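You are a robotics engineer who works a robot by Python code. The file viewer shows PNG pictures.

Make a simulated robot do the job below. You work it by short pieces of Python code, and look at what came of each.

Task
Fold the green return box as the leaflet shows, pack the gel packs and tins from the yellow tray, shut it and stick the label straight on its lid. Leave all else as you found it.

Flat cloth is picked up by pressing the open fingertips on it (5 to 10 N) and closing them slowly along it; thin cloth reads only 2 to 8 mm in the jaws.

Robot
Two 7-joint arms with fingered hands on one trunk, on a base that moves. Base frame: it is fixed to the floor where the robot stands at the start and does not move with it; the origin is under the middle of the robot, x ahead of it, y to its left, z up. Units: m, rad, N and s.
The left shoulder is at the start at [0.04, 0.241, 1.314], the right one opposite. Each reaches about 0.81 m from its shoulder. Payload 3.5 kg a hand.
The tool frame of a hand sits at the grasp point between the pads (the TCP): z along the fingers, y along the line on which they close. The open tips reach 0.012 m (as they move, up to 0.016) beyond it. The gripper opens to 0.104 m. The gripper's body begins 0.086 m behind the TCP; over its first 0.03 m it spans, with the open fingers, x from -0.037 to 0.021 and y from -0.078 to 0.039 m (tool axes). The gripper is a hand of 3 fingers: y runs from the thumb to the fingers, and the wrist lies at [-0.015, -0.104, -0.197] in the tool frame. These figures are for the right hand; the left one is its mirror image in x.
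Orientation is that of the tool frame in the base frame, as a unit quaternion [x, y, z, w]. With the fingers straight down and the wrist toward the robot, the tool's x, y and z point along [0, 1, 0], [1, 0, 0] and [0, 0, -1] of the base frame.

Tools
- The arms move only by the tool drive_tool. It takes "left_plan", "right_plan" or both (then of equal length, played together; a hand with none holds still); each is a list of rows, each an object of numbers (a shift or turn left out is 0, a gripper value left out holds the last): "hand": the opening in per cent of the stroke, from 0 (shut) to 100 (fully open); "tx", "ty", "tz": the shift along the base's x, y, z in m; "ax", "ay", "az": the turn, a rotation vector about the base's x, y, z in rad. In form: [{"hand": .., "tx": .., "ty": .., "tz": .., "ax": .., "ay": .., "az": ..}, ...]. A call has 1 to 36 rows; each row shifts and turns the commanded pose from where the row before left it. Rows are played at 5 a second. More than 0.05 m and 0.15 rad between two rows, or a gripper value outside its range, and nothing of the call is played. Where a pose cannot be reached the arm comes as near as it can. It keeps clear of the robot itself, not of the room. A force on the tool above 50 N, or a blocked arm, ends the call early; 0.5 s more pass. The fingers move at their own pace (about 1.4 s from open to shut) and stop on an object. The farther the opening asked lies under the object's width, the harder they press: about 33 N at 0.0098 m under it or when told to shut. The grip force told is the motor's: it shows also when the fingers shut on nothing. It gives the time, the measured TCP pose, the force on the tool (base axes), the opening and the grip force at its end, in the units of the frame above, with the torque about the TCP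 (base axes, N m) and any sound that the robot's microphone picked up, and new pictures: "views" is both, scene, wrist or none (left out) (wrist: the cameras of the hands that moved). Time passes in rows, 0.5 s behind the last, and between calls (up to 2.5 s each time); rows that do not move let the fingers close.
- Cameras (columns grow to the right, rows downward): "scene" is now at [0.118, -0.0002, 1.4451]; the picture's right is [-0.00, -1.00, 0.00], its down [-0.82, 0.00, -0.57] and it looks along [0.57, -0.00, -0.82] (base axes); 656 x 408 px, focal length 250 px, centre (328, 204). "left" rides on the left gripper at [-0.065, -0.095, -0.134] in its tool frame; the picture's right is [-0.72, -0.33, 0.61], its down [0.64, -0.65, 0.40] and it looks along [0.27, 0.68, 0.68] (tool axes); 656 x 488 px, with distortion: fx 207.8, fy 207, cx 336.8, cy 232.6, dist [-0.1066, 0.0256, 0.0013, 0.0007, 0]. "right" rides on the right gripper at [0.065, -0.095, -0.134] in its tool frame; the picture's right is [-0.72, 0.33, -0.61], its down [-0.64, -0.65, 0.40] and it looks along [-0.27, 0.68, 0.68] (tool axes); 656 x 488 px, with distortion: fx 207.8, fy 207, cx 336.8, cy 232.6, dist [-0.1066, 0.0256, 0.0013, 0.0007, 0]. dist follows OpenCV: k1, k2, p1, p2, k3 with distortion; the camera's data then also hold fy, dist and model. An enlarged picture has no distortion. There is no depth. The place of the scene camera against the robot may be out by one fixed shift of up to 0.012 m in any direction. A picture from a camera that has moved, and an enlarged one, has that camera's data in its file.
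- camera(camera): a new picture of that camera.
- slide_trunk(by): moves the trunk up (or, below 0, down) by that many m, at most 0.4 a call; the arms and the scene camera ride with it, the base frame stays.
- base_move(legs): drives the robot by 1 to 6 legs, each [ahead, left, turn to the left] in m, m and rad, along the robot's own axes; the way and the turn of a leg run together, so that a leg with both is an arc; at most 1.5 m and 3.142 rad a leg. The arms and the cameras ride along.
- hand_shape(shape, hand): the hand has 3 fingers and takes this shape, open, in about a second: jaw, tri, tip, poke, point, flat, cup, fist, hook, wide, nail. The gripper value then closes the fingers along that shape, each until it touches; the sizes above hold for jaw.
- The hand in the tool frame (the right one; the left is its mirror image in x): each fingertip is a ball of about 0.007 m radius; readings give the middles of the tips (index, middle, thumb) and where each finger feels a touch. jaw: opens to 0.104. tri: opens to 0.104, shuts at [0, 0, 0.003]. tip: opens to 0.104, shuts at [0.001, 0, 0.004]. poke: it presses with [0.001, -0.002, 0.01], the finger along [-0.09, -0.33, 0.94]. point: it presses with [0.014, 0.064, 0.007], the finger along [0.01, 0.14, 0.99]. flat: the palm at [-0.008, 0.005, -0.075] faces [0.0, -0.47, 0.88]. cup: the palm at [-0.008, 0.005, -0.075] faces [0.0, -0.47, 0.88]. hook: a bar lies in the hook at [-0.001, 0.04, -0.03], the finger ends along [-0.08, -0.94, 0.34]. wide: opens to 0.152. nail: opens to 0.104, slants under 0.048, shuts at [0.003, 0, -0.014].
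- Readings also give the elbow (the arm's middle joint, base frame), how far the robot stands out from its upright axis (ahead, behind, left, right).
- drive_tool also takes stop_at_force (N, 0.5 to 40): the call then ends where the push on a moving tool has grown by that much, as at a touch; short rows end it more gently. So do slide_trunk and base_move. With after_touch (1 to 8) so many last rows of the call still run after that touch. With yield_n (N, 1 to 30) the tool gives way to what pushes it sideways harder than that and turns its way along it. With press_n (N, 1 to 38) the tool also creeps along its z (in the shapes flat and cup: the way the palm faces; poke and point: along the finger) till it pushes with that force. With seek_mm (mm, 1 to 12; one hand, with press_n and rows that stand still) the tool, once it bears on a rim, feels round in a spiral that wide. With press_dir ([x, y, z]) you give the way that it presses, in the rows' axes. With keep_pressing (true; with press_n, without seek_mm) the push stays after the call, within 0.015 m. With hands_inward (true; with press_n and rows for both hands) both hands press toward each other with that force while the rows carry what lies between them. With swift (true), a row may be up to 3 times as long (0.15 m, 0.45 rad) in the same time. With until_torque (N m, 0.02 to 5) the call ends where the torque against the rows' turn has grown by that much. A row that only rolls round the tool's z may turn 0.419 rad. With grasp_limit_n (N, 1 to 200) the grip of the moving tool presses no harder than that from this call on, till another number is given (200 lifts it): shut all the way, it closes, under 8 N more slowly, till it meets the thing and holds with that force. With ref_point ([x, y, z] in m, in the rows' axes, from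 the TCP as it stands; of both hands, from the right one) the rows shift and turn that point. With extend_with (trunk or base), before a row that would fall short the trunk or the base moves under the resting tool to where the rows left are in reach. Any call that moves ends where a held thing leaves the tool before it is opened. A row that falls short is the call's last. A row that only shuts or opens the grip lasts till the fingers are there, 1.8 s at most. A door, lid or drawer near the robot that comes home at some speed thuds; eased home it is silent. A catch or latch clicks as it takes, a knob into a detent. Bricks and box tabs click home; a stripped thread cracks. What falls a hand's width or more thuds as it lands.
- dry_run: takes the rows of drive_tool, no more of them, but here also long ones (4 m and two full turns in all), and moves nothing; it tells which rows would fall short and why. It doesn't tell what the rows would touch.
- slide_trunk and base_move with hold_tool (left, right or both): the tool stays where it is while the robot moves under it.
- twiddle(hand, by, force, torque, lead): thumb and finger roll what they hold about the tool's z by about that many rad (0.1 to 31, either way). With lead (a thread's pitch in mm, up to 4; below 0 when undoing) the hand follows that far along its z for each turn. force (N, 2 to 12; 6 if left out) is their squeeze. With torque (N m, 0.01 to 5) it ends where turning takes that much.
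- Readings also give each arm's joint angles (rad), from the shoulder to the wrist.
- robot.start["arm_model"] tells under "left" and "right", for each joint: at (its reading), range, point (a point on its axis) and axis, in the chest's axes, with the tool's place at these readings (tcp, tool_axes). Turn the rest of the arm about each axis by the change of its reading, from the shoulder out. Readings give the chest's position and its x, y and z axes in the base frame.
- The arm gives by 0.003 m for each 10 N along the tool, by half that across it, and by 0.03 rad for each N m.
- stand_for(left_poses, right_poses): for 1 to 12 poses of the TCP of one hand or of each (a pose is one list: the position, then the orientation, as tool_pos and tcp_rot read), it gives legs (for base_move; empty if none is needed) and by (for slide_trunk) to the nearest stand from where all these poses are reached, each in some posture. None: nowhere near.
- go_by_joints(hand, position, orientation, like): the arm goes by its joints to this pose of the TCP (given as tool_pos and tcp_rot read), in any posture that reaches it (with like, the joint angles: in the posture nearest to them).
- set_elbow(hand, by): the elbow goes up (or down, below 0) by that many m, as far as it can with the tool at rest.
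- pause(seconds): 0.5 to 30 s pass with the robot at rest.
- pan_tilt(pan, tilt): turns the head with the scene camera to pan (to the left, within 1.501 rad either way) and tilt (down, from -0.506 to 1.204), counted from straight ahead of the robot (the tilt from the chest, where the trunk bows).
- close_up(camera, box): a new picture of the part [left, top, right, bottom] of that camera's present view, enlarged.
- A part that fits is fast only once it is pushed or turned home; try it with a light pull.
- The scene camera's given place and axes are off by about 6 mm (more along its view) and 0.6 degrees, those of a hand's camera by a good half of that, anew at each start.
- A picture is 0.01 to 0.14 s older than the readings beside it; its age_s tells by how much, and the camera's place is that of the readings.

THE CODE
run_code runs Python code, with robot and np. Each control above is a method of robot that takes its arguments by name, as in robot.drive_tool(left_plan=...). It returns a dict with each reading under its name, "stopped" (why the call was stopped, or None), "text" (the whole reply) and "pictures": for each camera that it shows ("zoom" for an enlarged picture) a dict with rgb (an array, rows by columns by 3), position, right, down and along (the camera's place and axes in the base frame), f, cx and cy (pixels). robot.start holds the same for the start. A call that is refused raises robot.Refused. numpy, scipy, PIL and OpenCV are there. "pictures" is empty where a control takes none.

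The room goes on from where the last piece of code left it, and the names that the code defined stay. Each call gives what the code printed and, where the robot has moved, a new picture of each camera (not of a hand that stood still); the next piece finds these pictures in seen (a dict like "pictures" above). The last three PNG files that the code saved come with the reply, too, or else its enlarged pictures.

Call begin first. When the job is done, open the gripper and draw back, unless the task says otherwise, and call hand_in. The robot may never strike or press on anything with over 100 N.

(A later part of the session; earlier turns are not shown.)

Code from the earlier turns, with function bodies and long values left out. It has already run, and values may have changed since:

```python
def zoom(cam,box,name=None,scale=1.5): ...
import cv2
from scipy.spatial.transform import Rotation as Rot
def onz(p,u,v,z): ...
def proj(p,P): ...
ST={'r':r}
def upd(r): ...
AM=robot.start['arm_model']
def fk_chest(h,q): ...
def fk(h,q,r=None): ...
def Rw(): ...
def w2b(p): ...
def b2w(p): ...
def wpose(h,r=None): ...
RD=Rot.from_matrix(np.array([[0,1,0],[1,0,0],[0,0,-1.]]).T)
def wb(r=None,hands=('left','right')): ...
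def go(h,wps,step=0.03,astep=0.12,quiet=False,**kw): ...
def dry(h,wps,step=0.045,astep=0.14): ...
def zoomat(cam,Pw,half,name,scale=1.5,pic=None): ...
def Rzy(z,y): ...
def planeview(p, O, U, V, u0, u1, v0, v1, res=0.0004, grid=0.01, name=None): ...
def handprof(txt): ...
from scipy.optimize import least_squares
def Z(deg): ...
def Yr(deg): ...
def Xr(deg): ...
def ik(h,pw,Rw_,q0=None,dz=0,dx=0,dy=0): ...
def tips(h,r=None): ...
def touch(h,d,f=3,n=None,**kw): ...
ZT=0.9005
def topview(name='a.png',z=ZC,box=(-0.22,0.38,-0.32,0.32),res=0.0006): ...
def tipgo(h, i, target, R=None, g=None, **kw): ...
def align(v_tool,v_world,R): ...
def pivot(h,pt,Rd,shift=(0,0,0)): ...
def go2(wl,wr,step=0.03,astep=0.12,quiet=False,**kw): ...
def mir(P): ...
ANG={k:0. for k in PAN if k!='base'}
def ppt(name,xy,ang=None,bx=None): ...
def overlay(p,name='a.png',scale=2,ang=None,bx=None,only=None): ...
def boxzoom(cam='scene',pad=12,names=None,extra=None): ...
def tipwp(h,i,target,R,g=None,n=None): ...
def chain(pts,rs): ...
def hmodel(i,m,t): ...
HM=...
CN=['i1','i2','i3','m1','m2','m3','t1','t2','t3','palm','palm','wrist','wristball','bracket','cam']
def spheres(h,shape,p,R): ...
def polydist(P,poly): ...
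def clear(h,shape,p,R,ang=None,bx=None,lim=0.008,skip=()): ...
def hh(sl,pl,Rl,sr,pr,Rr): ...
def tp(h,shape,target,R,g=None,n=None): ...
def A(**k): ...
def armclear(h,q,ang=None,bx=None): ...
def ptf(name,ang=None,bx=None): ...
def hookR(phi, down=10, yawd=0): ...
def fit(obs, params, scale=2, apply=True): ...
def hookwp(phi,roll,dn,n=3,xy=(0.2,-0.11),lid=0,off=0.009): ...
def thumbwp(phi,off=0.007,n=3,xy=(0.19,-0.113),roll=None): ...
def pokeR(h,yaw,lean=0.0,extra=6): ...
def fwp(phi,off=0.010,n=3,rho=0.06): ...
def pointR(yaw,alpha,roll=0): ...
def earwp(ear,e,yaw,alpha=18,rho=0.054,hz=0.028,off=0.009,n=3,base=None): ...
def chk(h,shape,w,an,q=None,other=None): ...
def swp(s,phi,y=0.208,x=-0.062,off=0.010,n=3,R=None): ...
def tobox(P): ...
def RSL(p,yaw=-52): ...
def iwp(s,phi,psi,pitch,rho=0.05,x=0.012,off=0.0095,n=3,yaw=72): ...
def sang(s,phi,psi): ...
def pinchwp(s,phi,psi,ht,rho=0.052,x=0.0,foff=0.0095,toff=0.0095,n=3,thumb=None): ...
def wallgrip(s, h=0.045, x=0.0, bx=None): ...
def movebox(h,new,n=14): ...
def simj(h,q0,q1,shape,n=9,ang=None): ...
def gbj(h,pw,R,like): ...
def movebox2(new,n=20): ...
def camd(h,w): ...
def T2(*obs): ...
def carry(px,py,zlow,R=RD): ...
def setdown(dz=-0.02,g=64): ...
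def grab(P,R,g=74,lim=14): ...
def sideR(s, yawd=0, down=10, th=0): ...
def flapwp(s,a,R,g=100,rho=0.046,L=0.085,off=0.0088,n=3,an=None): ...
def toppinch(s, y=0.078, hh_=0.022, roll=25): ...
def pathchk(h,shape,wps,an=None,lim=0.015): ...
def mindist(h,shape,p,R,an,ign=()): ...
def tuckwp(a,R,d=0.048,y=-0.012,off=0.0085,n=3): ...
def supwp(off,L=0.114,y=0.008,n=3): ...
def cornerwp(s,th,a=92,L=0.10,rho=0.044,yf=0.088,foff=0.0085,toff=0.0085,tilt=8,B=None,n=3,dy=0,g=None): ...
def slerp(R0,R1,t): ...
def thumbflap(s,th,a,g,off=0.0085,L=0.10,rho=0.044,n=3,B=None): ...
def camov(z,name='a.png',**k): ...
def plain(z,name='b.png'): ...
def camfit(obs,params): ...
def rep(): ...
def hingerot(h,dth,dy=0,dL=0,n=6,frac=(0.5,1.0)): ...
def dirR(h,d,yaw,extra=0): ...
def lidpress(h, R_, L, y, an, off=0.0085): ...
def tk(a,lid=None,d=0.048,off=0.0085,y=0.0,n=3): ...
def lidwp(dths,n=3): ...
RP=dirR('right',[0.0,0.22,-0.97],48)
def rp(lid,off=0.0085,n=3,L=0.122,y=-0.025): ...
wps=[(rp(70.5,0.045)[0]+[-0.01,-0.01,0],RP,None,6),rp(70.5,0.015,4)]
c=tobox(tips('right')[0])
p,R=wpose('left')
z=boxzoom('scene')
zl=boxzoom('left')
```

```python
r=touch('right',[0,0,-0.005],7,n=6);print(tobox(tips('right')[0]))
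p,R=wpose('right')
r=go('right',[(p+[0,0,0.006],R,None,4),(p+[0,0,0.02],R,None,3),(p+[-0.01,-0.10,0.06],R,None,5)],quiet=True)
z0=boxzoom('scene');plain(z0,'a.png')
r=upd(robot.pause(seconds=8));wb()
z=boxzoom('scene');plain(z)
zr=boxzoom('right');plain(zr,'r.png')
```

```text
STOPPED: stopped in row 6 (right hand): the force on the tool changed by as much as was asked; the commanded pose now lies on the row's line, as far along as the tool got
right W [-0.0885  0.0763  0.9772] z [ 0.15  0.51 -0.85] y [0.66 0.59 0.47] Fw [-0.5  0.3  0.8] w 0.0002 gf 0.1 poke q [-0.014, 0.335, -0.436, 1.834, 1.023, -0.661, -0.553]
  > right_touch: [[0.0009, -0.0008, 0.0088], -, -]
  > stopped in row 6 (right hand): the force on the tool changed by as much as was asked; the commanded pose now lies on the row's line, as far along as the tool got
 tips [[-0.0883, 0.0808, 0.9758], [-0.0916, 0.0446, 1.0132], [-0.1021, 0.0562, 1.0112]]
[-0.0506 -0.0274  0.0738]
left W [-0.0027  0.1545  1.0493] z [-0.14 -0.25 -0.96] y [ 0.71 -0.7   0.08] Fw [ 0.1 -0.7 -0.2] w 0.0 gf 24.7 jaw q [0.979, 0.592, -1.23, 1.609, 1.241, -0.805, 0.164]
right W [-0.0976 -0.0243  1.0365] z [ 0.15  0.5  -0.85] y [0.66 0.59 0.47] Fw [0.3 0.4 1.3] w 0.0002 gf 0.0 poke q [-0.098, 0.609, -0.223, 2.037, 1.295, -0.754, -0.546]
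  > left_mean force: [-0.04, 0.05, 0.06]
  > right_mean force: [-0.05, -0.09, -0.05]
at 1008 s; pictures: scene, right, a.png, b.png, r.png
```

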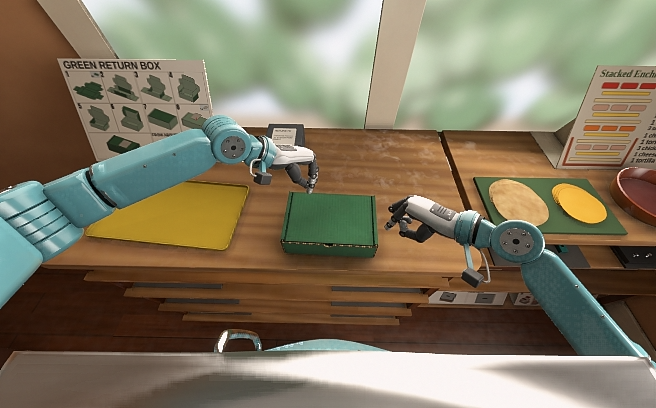

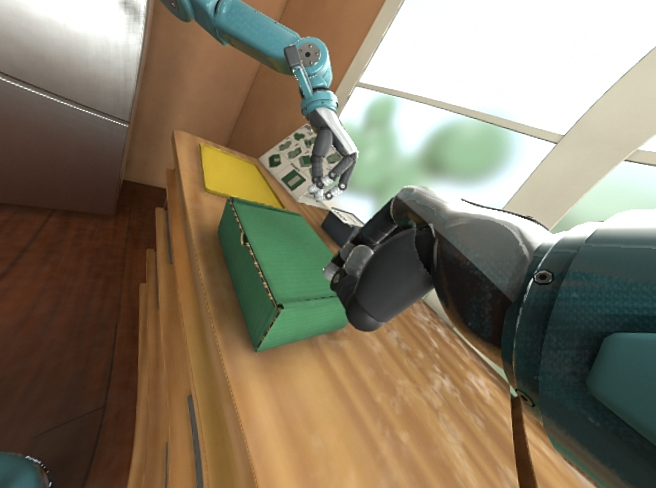

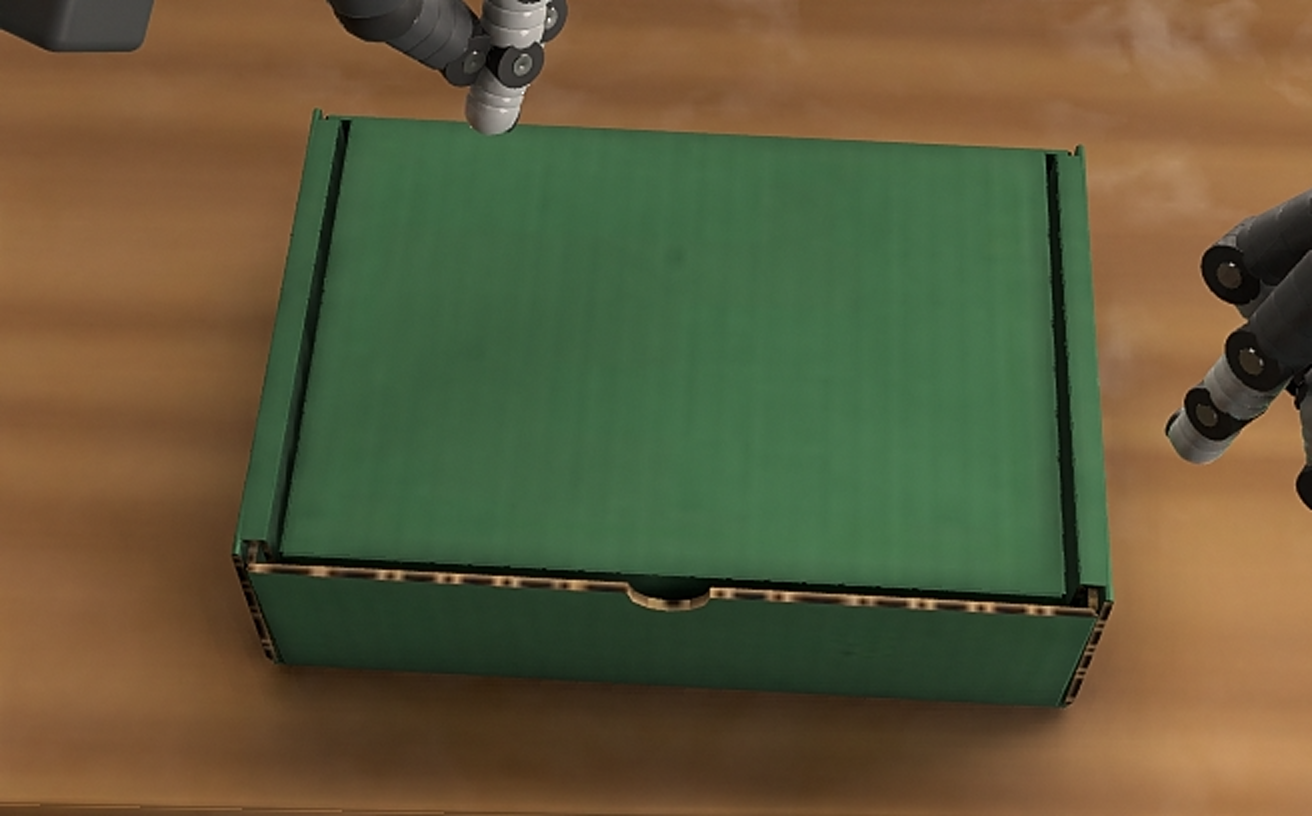

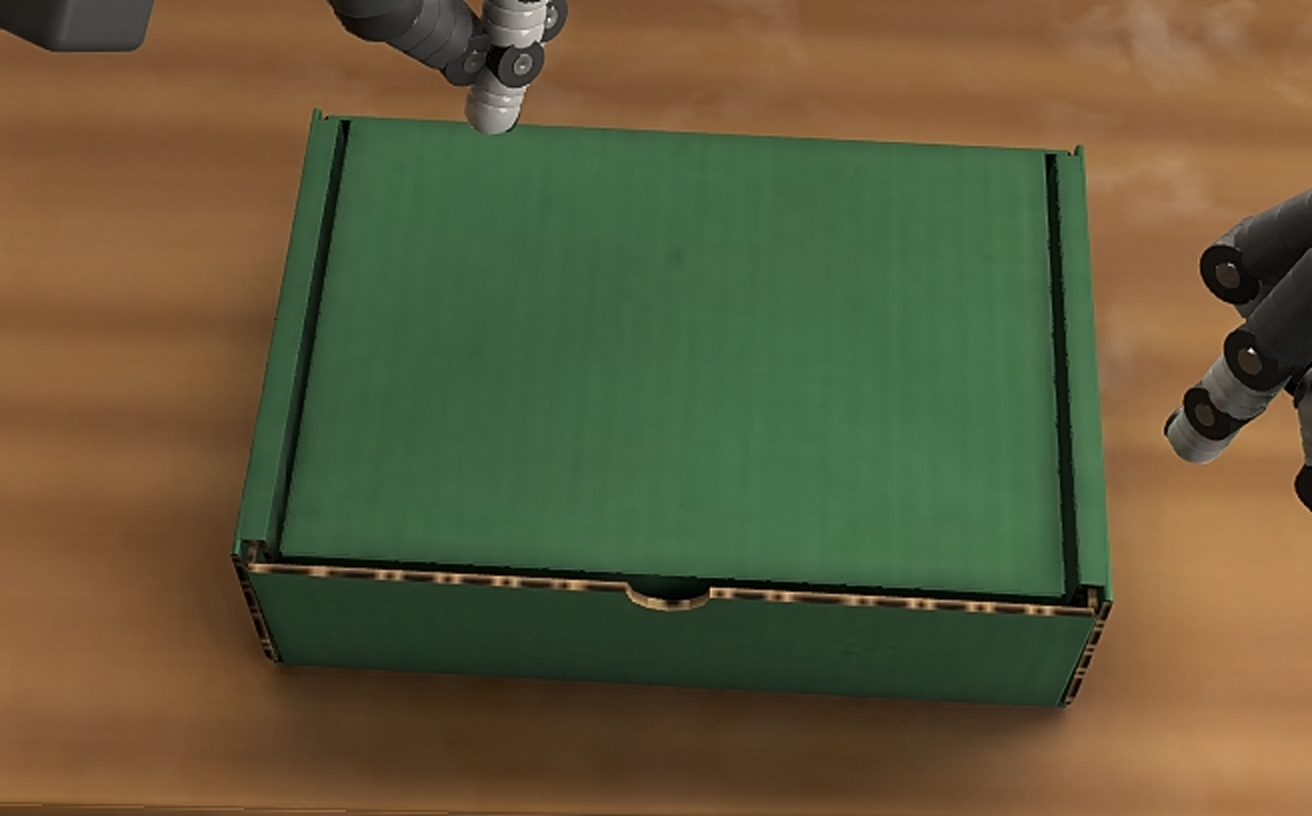

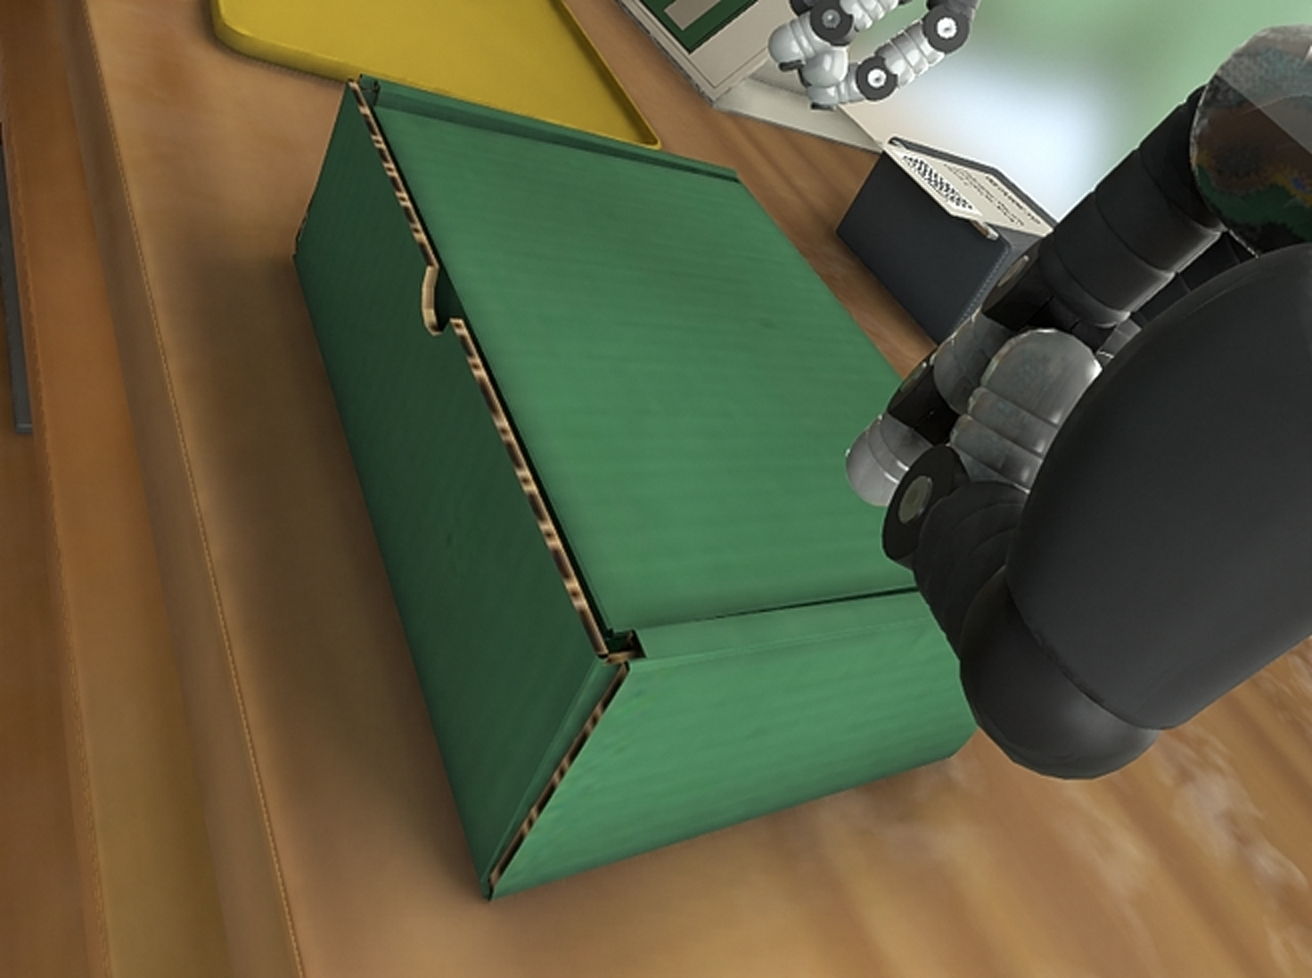

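```python
p,R=wpose('left')
r=go('left',[(np.array([0.03,0.30,1.04]),Z(-10)*Yr(-25)*RD,60)],step=0.02,astep=0.08)
z=boxzoom('scene')
obs=[(z,'base',(-0.074,0.115),(274,661)),(z,'base',(-0.074,-0.115),(1066,707))]
zs=zoomat('scene',[0.27,0.26,0.96],32,None);plain(zs,'a.png')
zl=zoomat('left',[0.27,0.26,0.96],90,None);plain(zl,'l.png')
zf=zoom('scene',[85,95,220,170]);plain(zf,'b.png')
```

```text
left W [0.0284 0.3006 1.0397] z [ 0.41 -0.07 -0.91] y [ 0.89 -0.16  0.42] Fw [ 0.7  0.  -0.2] w 0.0628 gf 0.1 jaw q [0.468, 0.806, -0.906, 1.969, -0.047, -0.846, 1.058]
at 1010 s; pictures: scene, left, a.png, l.png, b.png
```

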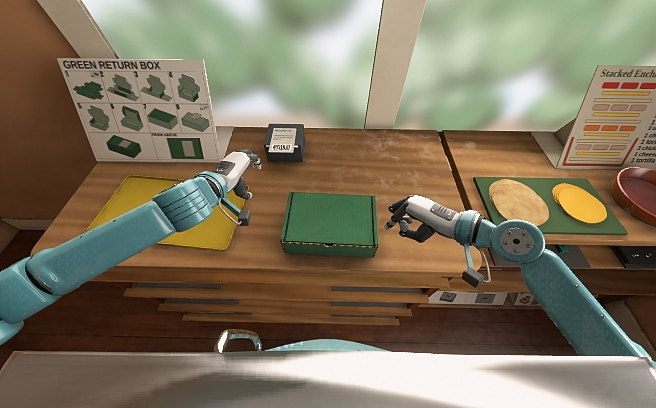

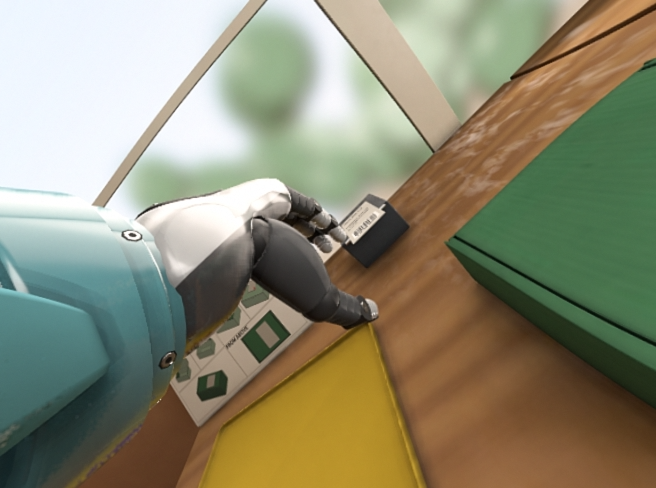

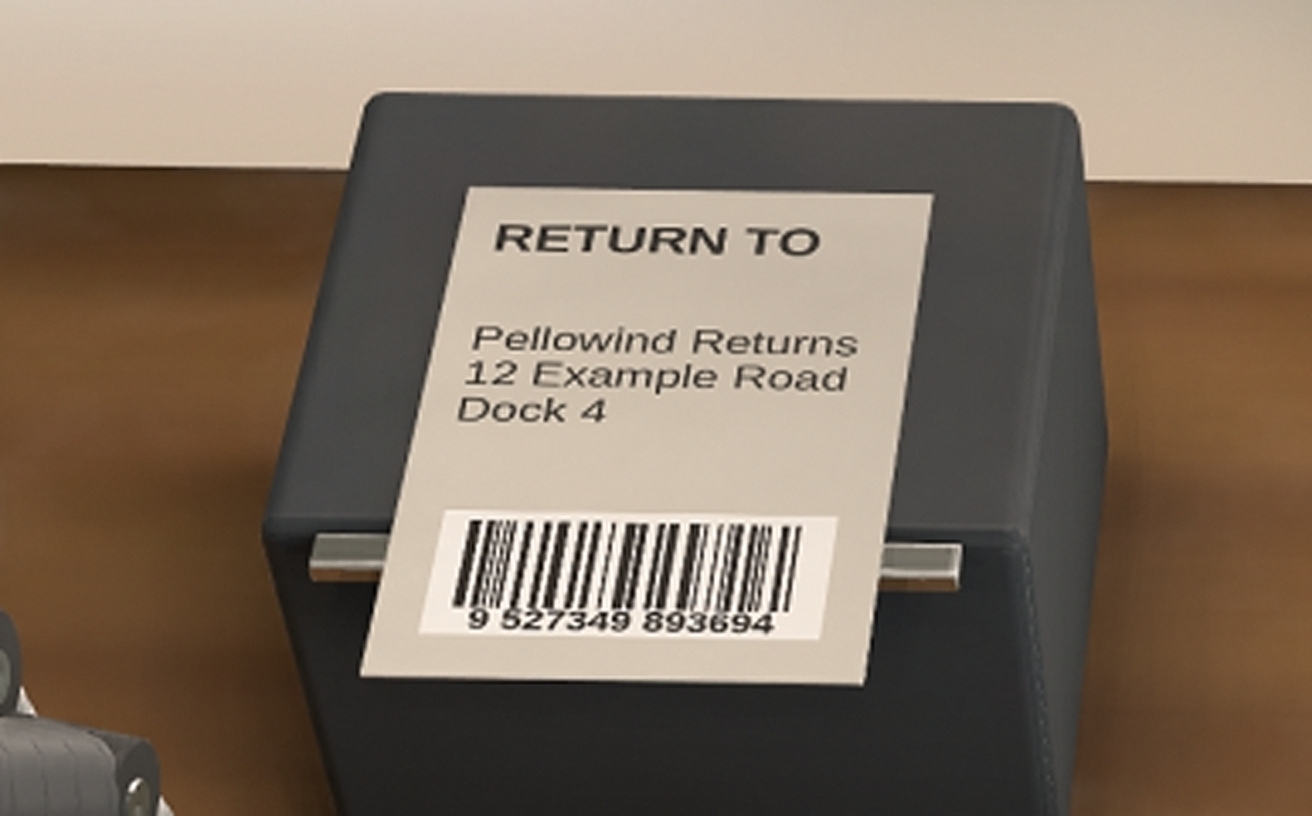

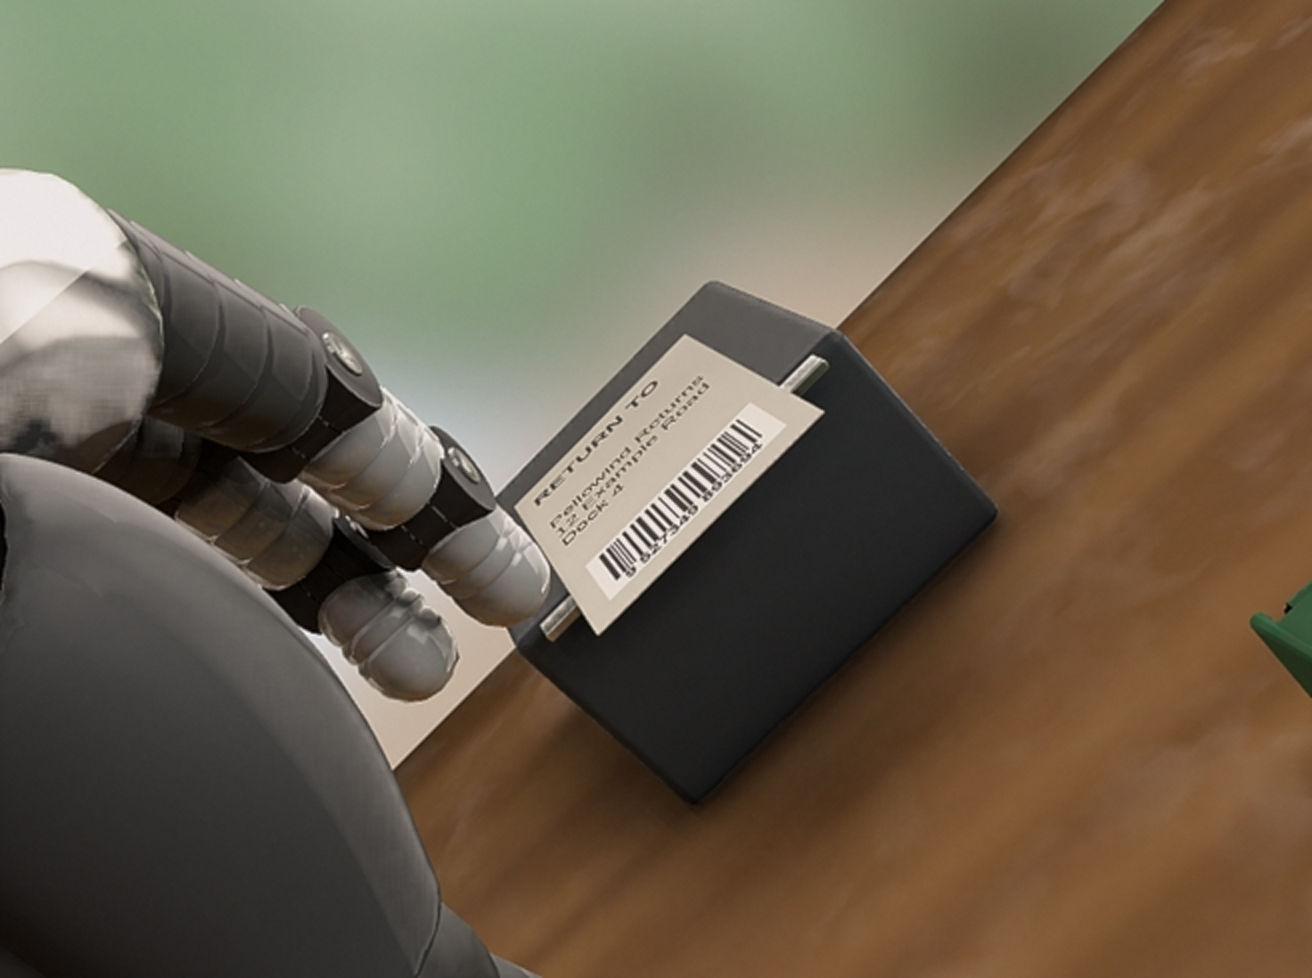

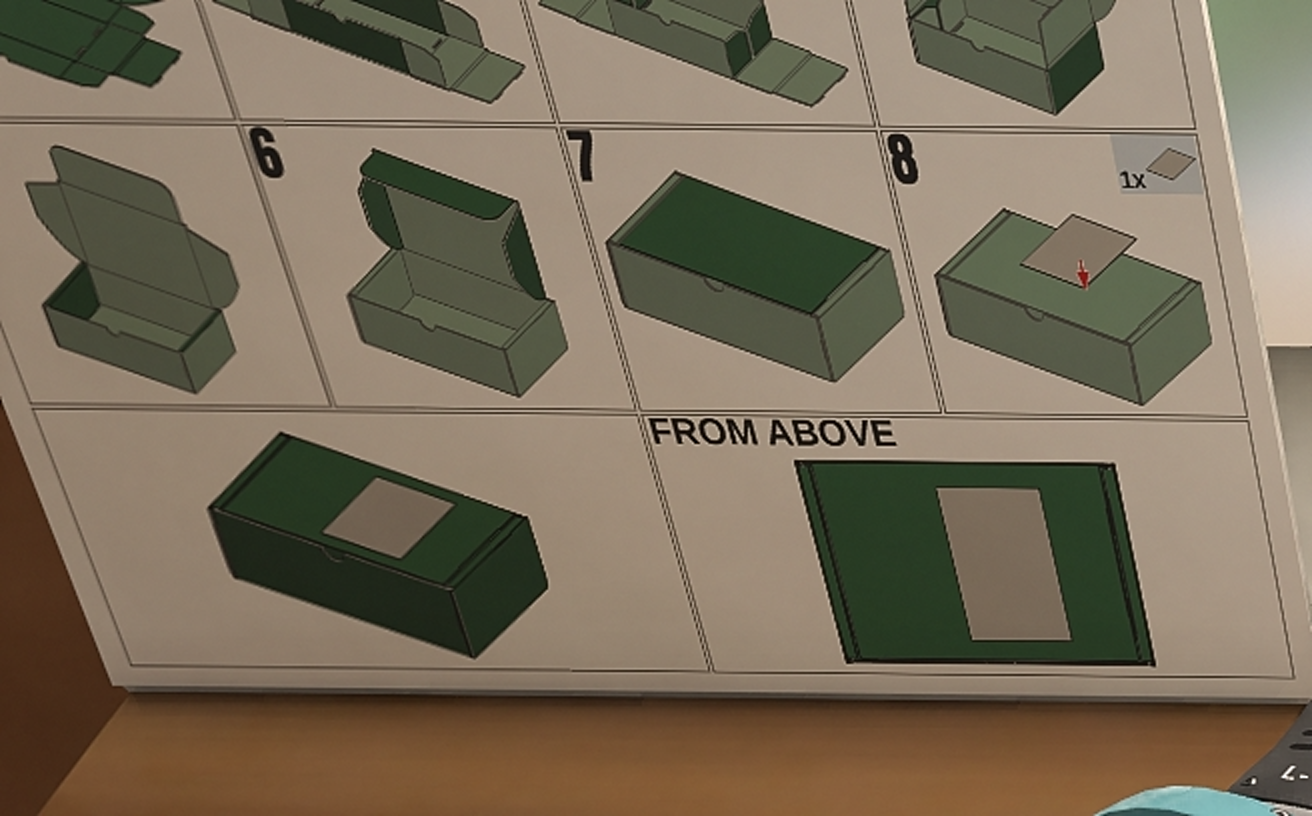

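```python
FLc=T2((zs,360,675),(zl,598,635));FRc=T2((zs,865,685),(zl,825,411));BRc=T2((zs,934,194),(zl,686,334))
print('bar ends');T2((zs,311,566),(zl,547,634));T2((zs,959,577),(zl,828,366))
print('block');T2((zs,1022,535),(zl,838,333));T2((zs,1072,106),(zl,712,282))
for uv in ((698,802),(998,513)): print(b2w(onz(zl,uv[0]/2,uv[1]/2,ZT)).round(4))
for zz in (0.97,0.975,0.98):
    Q=np.array([b2w(onz(zs,u/2,v/2,zz)) for u,v in ((360,675),(865,685),(934,194),(468,186))]);print(zz,Q[:,:2].round(4).tolist(),np.linalg.norm(Q-np.roll(Q,-1,0),axis=1).round(4))
H=cv2.getPerspectiveTransform(np.float32([[795,461],[1115,464],[1155,666],[847,662]]),np.float32([[0.075,0.1165],[0.075,-0.1165],[-0.0755,-0.1165],[-0.0755,0.1165]]))
q=cv2.perspectiveTransform(np.float32([[[936,488],[1039,489],[1072,640],[972,639]]]),H)[0];print(q.round(4),q.mean(0))
```

```text
[0.1953 0.2935 0.9744] [0.0012, 0.0012]
[0.1929 0.2177 0.9753] [0.0007, 0.0007]
[0.3077 0.2167 0.9738] [0.0006, 0.0006]
bar ends
[0.2201 0.3048 0.9732] [0.0012, 0.0012]
[0.2207 0.2059 0.9709] [0.0011, 0.0011]
block
[0.2296 0.1969 0.9716] [0.0009, 0.0009]
[0.334  0.1963 0.9709] [0.0005, 0.0005]
[0.2277 0.3109 0.9005]
[0.2279 0.1965 0.9005]
0.97 [[0.2005, 0.2963], [0.1991, 0.2194], [0.3129, 0.2181], [0.3142, 0.2949]] [0.0769 0.1139 0.0768 0.1137]
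0.975 [[0.1953, 0.2946], [0.1939, 0.2184], [0.3067, 0.2171], [0.308, 0.2932]] [0.0762 0.1128 0.0761 0.1127]
0.98 [[0.1901, 0.2929], [0.1887, 0.2174], [0.3005, 0.2161], [0.3018, 0.2915]] [0.0755 0.1118 0.0754 0.1116]
[[ 0.0564  0.0179]
 [ 0.0564 -0.0574]
 [-0.0562 -0.058 ]
 [-0.0564  0.0173]] [ 0.0001 -0.0201]
at 1010 s; pictures: none, as the robot has not moved
```

```python
ANG.update(lid=92,tuck=88,B=89.5)
zb=boxzoom('scene');plain(zb,'b.png')
lo,hi=np.array(AM['left']['range']).T
rng=np.random.default_rng(0)
def iks(h,p,R,n=14):
    out=[]
    for k in range(n):
        q0=np.r_[rng.uniform(-0.2,1.0),rng.uniform(0.2,1.0),rng.uniform(-1.2,0.3),rng.uniform(0.8,2),rng.uniform(-2.5,2.5),rng.uniform(-1.5,1.5),rng.uniform(-2.8,2.8)]
        q,e,ea=ik(h,p,R,q0)
        if e<0.001 and ea<0.01: out.append(q)
    return out
def upR(psi,th):
    return Z(psi)*Yr(th)*Rzy([1,0,0],[0,0,-1])
for psi in (0,-25):
    print('psi',psi)
    for q in iks('left',[0.204,0.256,0.9745],upR(psi,0))[:7]: print(' pick',q.round(2),'elbow',b2w(fk('left',q)[2][3]).round(2))
    for q in iks('left',[-0.083,0.087,1.0],Z(-2)*Yr(16)*upR(psi,0))[:7]: print(' place',q.round(2),'elbow',b2w(fk('left',q)[2][3]).round(2))
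for k in ('jaw0','jaw50'):
    print(k)
    for (a,b,r_),n in zip(HM[k],CN): print('  ',n,a.round(3),b.round(3),r_)
```

```text
psi 0
 pick [ 0.66 -0.01 -0.52  0.79  2.86  0.56  0.73] elbow [-0.25  0.33  1.16]
 pick [ 1.21  0.11 -2.18  0.79 -2.86  0.56  1.94] elbow [-0.17  0.36  1.26]
 pick [ 0.61 -0.19 -0.06  0.79 -0.41 -0.49 -2.79] elbow [-0.26  0.29  1.16]
 pick [ 0.66 -0.4   0.5   0.79 -0.5  -0.38  3.  ] elbow [-0.26  0.24  1.17]
 pick [ 1.22  0.11 -2.18  0.79 -2.86  0.56  1.94] elbow [-0.17  0.36  1.26]
 pick [ 0.65 -0.04 -0.44  0.79 -0.31 -0.55 -2.47] elbow [-0.25  0.32  1.16]
 pick [ 0.7   0.04 -0.68  0.79 -0.23 -0.57 -2.28] elbow [-0.24  0.34  1.17]
 place [-0.22 -0.4  -0.62  1.79  2.39  1.2   0.45] elbow [-0.49  0.21  1.12]
 place [-0.03 -0.19 -0.81  1.79 -0.6  -1.38 -2.46] elbow [-0.44  0.27  1.1 ]
 place [ 0.33  0.05 -1.17  1.79 -0.28 -1.58 -2.03] elbow [-0.34  0.33  1.1 ]
 place [-0.   -0.17 -0.84  1.79  2.57  1.41  0.72] elbow [-0.43  0.27  1.09]
 place [-0.22 -0.4  -0.62  1.79  2.39  1.2   0.44] elbow [-0.49  0.21  1.12]
 place [-0.22 -0.4  -0.62  1.79 -0.75 -1.2  -2.7 ] elbow [-0.49  0.21  1.12]
 place [-0.22 -0.4  -0.62  1.79  2.39  1.2   0.44] elbow [-0.49  0.21  1.12]
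psi -25
 pick [ 0.8   0.27 -0.98  0.79 -2.23  0.32 -0.12] elbow [-0.23  0.41  1.19]
 pick [ 0.92  0.32 -1.34  0.79 -2.22  0.21  0.21] elbow [-0.21  0.42  1.21]
 pick [ 1.1   0.32 -1.82  0.79 -2.82  0.09  1.23] elbow [-0.19  0.42  1.24]
 pick [ 0.9   0.32 -1.27  0.79  0.93 -0.23 -3.  ] elbow [-0.21  0.42  1.21]
 pick [ 0.63 -0.02 -0.08  0.79  0.6  -0.58  2.41] elbow [-0.25  0.34  1.16]
 pick [ 0.64 -0.1   0.14  0.79  0.5  -0.63  2.27] elbow [-0.25  0.32  1.16]
 pick [ 0.72  0.2  -0.68  0.79  0.84 -0.41  2.81] elbow [-0.24  0.39  1.17]
 place [-0.28 -0.4  -0.37  1.97 -0.19 -1.16  2.85] elbow [-0.5   0.22  1.12]
 place [-0.23 -0.28 -0.46  1.97 -0.16 -1.19  3.  ] elbow [-0.49  0.25  1.1 ]
 place [ 0.79  0.4  -1.6   1.97  0.16 -1.19 -1.85] elbow [-0.25  0.44  1.18]
 place [ 0.54  0.38 -1.34  1.97  0.1  -1.22 -2.11] elbow [-0.3   0.43  1.14]
jaw0
   i1 [ 0.009  0.033 -0.085] [ 0.007  0.02  -0.037] 0.008
   i2 [ 0.007  0.02  -0.037] [ 0.006  0.011 -0.013] 0.0075
   i3 [ 0.006  0.011 -0.013] [0.006 0.001 0.004] 0.007
   m1 [-0.011  0.033 -0.085] [-0.011  0.034 -0.031] 0.008
   m2 [-0.011  0.034 -0.031] [-0.011  0.018 -0.007] 0.0075
   m3 [-0.011  0.018 -0.007] [-0.011  0.001  0.004] 0.007
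   t1 [ 0.006 -0.025 -0.092] [ 0.002 -0.025 -0.052] 0.013
   t2 [ 0.002 -0.025 -0.052] [ 0.    -0.009 -0.02 ] 0.0085
   t3 [ 0.    -0.009 -0.02 ] [-0.002 -0.001  0.   ] 0.0075
   palm [-0.013  0.027 -0.087] [-0.013 -0.045 -0.118] 0.015
   palm [ 0.005  0.027 -0.087] [ 0.005 -0.045 -0.118] 0.015
   wrist [-0.015 -0.062 -0.148] [-0.015 -0.104 -0.197] 0.038
   wristball [-0.015 -0.104 -0.197] [-0.015 -0.104 -0.197] 0.052
   bracket [ 0.068 -0.103 -0.142] [ 0.    -0.08  -0.165] 0.012
   cam [ 0.068 -0.103 -0.142] [ 0.068 -0.103 -0.142] 0.02
jaw50
   i1 [ 0.009  0.033 -0.085] [ 0.007  0.047 -0.038] 0.008
   i2 [ 0.007  0.047 -0.038] [ 0.006  0.044 -0.012] 0.0075
   i3 [ 0.006  0.044 -0.012] [0.006 0.033 0.004] 0.007
   m1 [-0.011  0.033 -0.085] [-0.011  0.056 -0.037] 0.008
   m2 [-0.011  0.056 -0.037] [-0.011  0.048 -0.009] 0.0075
   m3 [-0.011  0.048 -0.009] [-0.011  0.033  0.004] 0.007
   t1 [ 0.006 -0.025 -0.092] [ 0.002 -0.044 -0.053] 0.013
   t2 [ 0.002 -0.044 -0.053] [ 0.001 -0.041 -0.019] 0.0085
   t3 [ 0.001 -0.041 -0.019] [ 0.    -0.034  0.003] 0.0075
   palm [-0.013  0.027 -0.087] [-0.013 -0.045 -0.118] 0.015
   palm [ 0.005  0.027 -0.087] [ 0.005 -0.045 -0.118] 0.015
   wrist [-0.015 -0.062 -0.148] [-0.015 -0.104 -0.197] 0.038
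   wristball [-0.015 -0.104 -0.197] [-0.015 -0.104 -0.197] 0.052
   bracket [ 0.068 -0.103 -0.142] [ 0.    -0.08  -0.165] 0.012
   cam [ 0.068 -0.103 -0.142] [ 0.068 -0.103 -0.142] 0.02
at 1010 s; pictures: b.png
```

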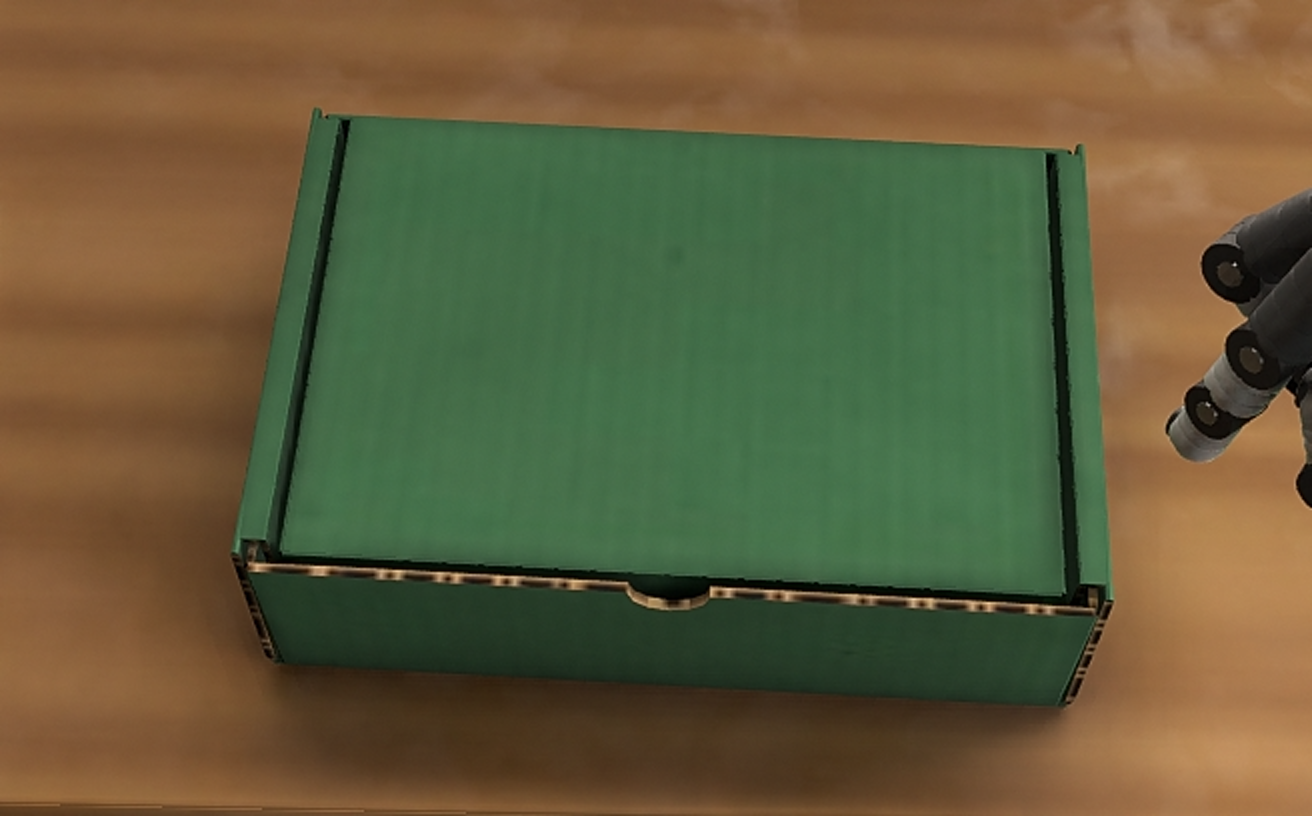

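```python
obs=[(zb,'base',(-0.074,0.115),(274,661)),(zb,'base',(-0.074,-0.115),(1066,707)),
(zb,'lid',(0.143,0.104),(350,118)),(zb,'lid',(0.143,-0.104),(1046,152)),(zb,'lid',(0.287,0.104),(281,554)),(zb,'lid',(0.287,-0.104),(1064,597))]
camfit(obs,['x','y','yaw']);camov(zb)
RU=upR(-10,0);pU=np.array([0.09,0.275,1.05])
qU,e,ea=ik('left',pU,RU,[0.7,0.4,-1.2,1.5,0,-0.9,-2.0]);print(qU.round(2),e,ea)
q0=np.array(ST['r']['left_joint angles'])
for t in np.linspace(0,1,9):
    q=q0+(qU-q0)*t;p,M,pts,_=fk('left',q);pw=b2w(p);R=Rw().inv()*Rot.from_matrix(M)
    C,r_,N=spheres('left',('jaw',40),pw,R)
    print(t,pw.round(3),'low',(C[:,2]-r_).min().round(3),N[(C[:,2]-r_).argmin()],'xmax',C[:,0].max().round(3),camd('left',(pw,R)),clear('left',('jaw',40),pw,R,lim=0.03))
```

```text
{'x': -0.0357, 'y': 0.103, 'yaw': -2.8811} res px [ 3.  3. -3.  1.  7.  2. -6.  1.  5. -1. -7. -2.]
[ 0.69  0.66 -1.17  1.76  0.06 -0.92 -2.03] 3.2031128256992245e-07 4.357943603340067e-06
0.0 [0.03  0.299 1.041] low 1.02 t3 xmax 0.065 (0.365, 1.13) 
0.125 [0.032 0.308 1.032] low 1.012 t3 xmax 0.067 (0.365, 1.1) 
0.25 [0.038 0.316 1.027] low 1.013 t3 xmax 0.068 (0.375, 1.08) 
0.375 [0.046 0.321 1.027] low 1.012 i3 xmax 0.069 (0.393, 1.07) 
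0.5 [0.056 0.322 1.031] low 1.009 i3 xmax 0.074 (0.419, 1.07) 
0.625 [0.066 0.318 1.037] low 1.007 i2 xmax 0.08 (0.446, 1.08) 
0.75 [0.076 0.308 1.044] low 1.003 i1 xmax 0.085 (0.47, 1.1) 
0.875 [0.085 0.294 1.048] low 0.996 m1 xmax 0.089 (0.489, 1.13) 
1.0 [0.09  0.275 1.05 ] low 0.99 m1 xmax 0.095 (0.5, 1.15)
at 1010 s; pictures: a.png
```

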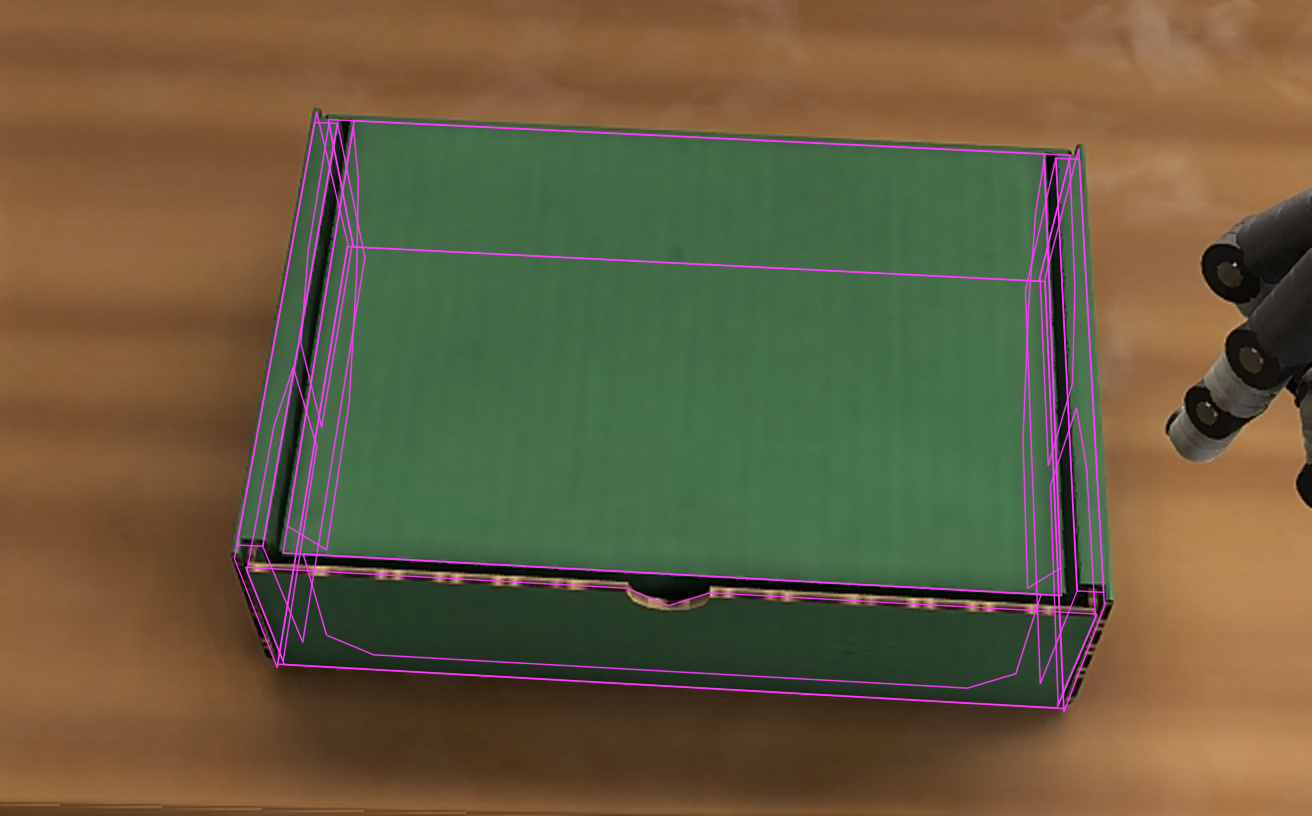

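```python
wps=[]
for t in np.linspace(0,1,9)[1:]:
    q=q0+(qU-q0)*t;p,M,pts,_=fk('left',q);wps.append((b2w(p)+[0,0,0.015*np.sin(np.pi*t)],Rw().inv()*Rot.from_matrix(M),30,4))
wps[-1]=(pU,RU,30,4)
r=go('left',wps)
zl=zoomat('left',[0.25,0.255,0.975],90,None);plain(zl,'l.png')
print(r['left_elbow'] if 'left_elbow' in r else '', r['left_fingertips'])
```

```text
left W [0.0915 0.2755 1.0494] z [ 0.98 -0.17 -0.  ] y [-0. -0. -1.] Fw [ 0.  -0.8  0.1] w 0.0299 gf 0.1 jaw q [1.335, 0.632, -2.039, 1.744, 0.051, -0.883, -1.328]
[0.1375, 0.3139, 1.3115] [[-0.0063, 0.0234, 0.0043], [0.0115, 0.0234, 0.004], [-0.0006, -0.0226, 0.002]]
at 1017 s; pictures: scene, left, l.png
```

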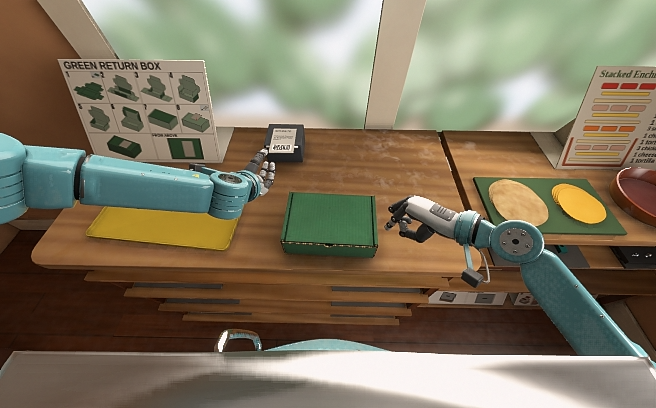

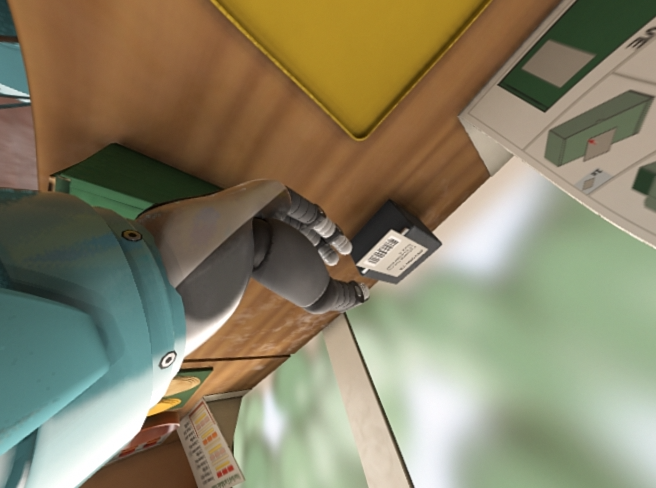

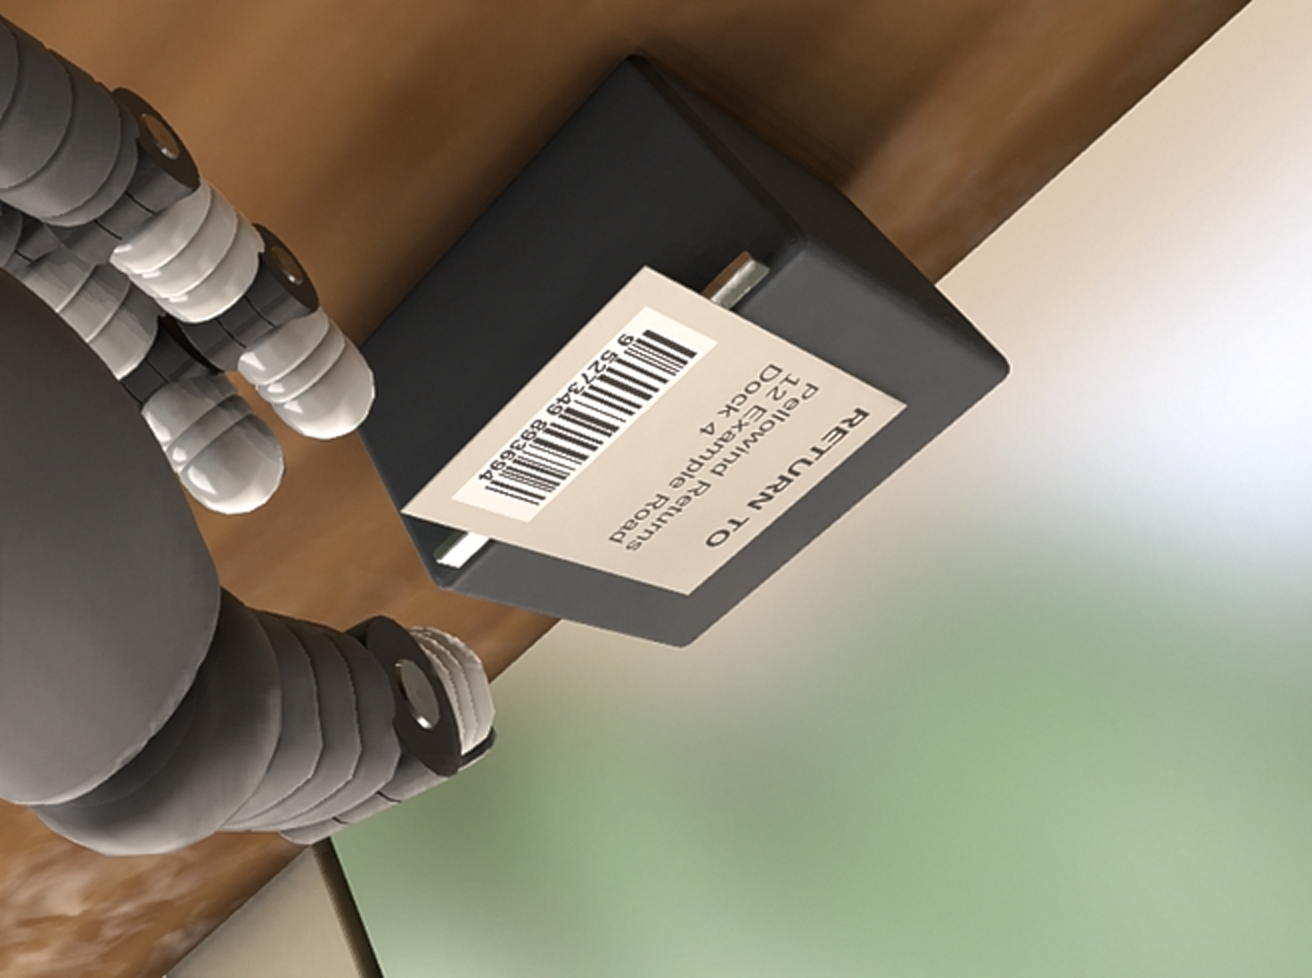

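```python
LW,LL=0.076,0.113
LC=np.array([[-LL/2,LW/2,0],[-LL/2,-LW/2,0],[LL/2,-LW/2,0],[LL/2,LW/2,0]]) # FL FR BR BL
def labfit(views,x0,fixed=None):
    # views: [(pic,{idx:(u,v)})]; returns centre, Rot in W
    def f(x):
        R=Rot.from_euler('ZYX',x[3:],degrees=True);P=x[:3]/1000+R.apply(LC)
        return np.concatenate([proj(p,w2b(P[i]))[0]*2-np.array(uv) for p,d in views for i,uv in d.items()])
    s=least_squares(f,np.r_[np.array(x0[:3])*1000,x0[3:]])
    print('centre',(s.x[:3]/1000).round(4),'yaw,pitch,roll',s.x[3:].round(2),'res',s.fun.round(0))
    return s.x[:3]/1000,Rot.from_euler('ZYX',s.x[3:],degrees=True)
vs=(zs,{0:(360,675),1:(865,685),2:(934,194),3:(468,186)});vl=(zl,{0:(645,266),1:(401,514),2:(690,594),3:(907,404)})
x0=[0.25,0.255,0.975,0,0,0]
labfit([vs],x0);labfit([vl],x0);labfit([vs,vl],x0)
for i in range(4): T2((zs,)+vs[1][i],(zl,)+vl[1][i])
for psi in (0,-8):
    Rk=upR(psi,0);Rp=Z(-2)*Yr(21)*Rk
    dry('left',[([0.16,0.258,0.98],Rk,None),([0.2015,0.256,0.9745],Rk,None),([0.15,0.256,1.03],Rk,None),([0.0,0.2,1.06],Rp,None),([-0.08,0.087,1.04],Rp,None),([-0.08,0.087,1.008],Rp,None),([-0.12,0.089,1.008],Rp,None)])
```

```text
centre [0.2505 0.2557 0.9754] yaw,pitch,roll [-0.64  0.14  0.32] res [ 0.  0. -0. -0.  0.  0. -0. -0.]
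centre [0.2548 0.2651 0.974 ] yaw,pitch,roll [ 0.29 -0.52 -0.23] res [-0.  0.  1. -0. -1.  1.  1. -1.]
centre [0.2642 0.2596 0.9649] yaw,pitch,roll [-0.46 -1.06  0.27] res [  4.  -6.  -7.  -8. -12.  -9.  -4.  -8. -12.   2.  -3. -13. -17.  -6. -21.   2.]
[0.2095 0.2994 0.9632] [0.0014, 0.0014]
[0.2062 0.2209 0.9656] [0.0018, 0.0018]
[0.3236 0.2209 0.9653] [0.0033, 0.0033]
[0.325  0.299  0.9646] [0.0029, 0.0029]
every row is in reach
left fingertips at the last pose, as now bent (base frame): [[0.37, -0.033, 0.985], [0.376, -0.049, 0.985], [0.386, -0.033, 1.028]]
every row is in reach
left fingertips at the last pose, as now bent (base frame): [[0.371, -0.034, 0.985], [0.375, -0.05, 0.985], [0.386, -0.034, 1.028]]
at 1017 s; pictures: scene
```

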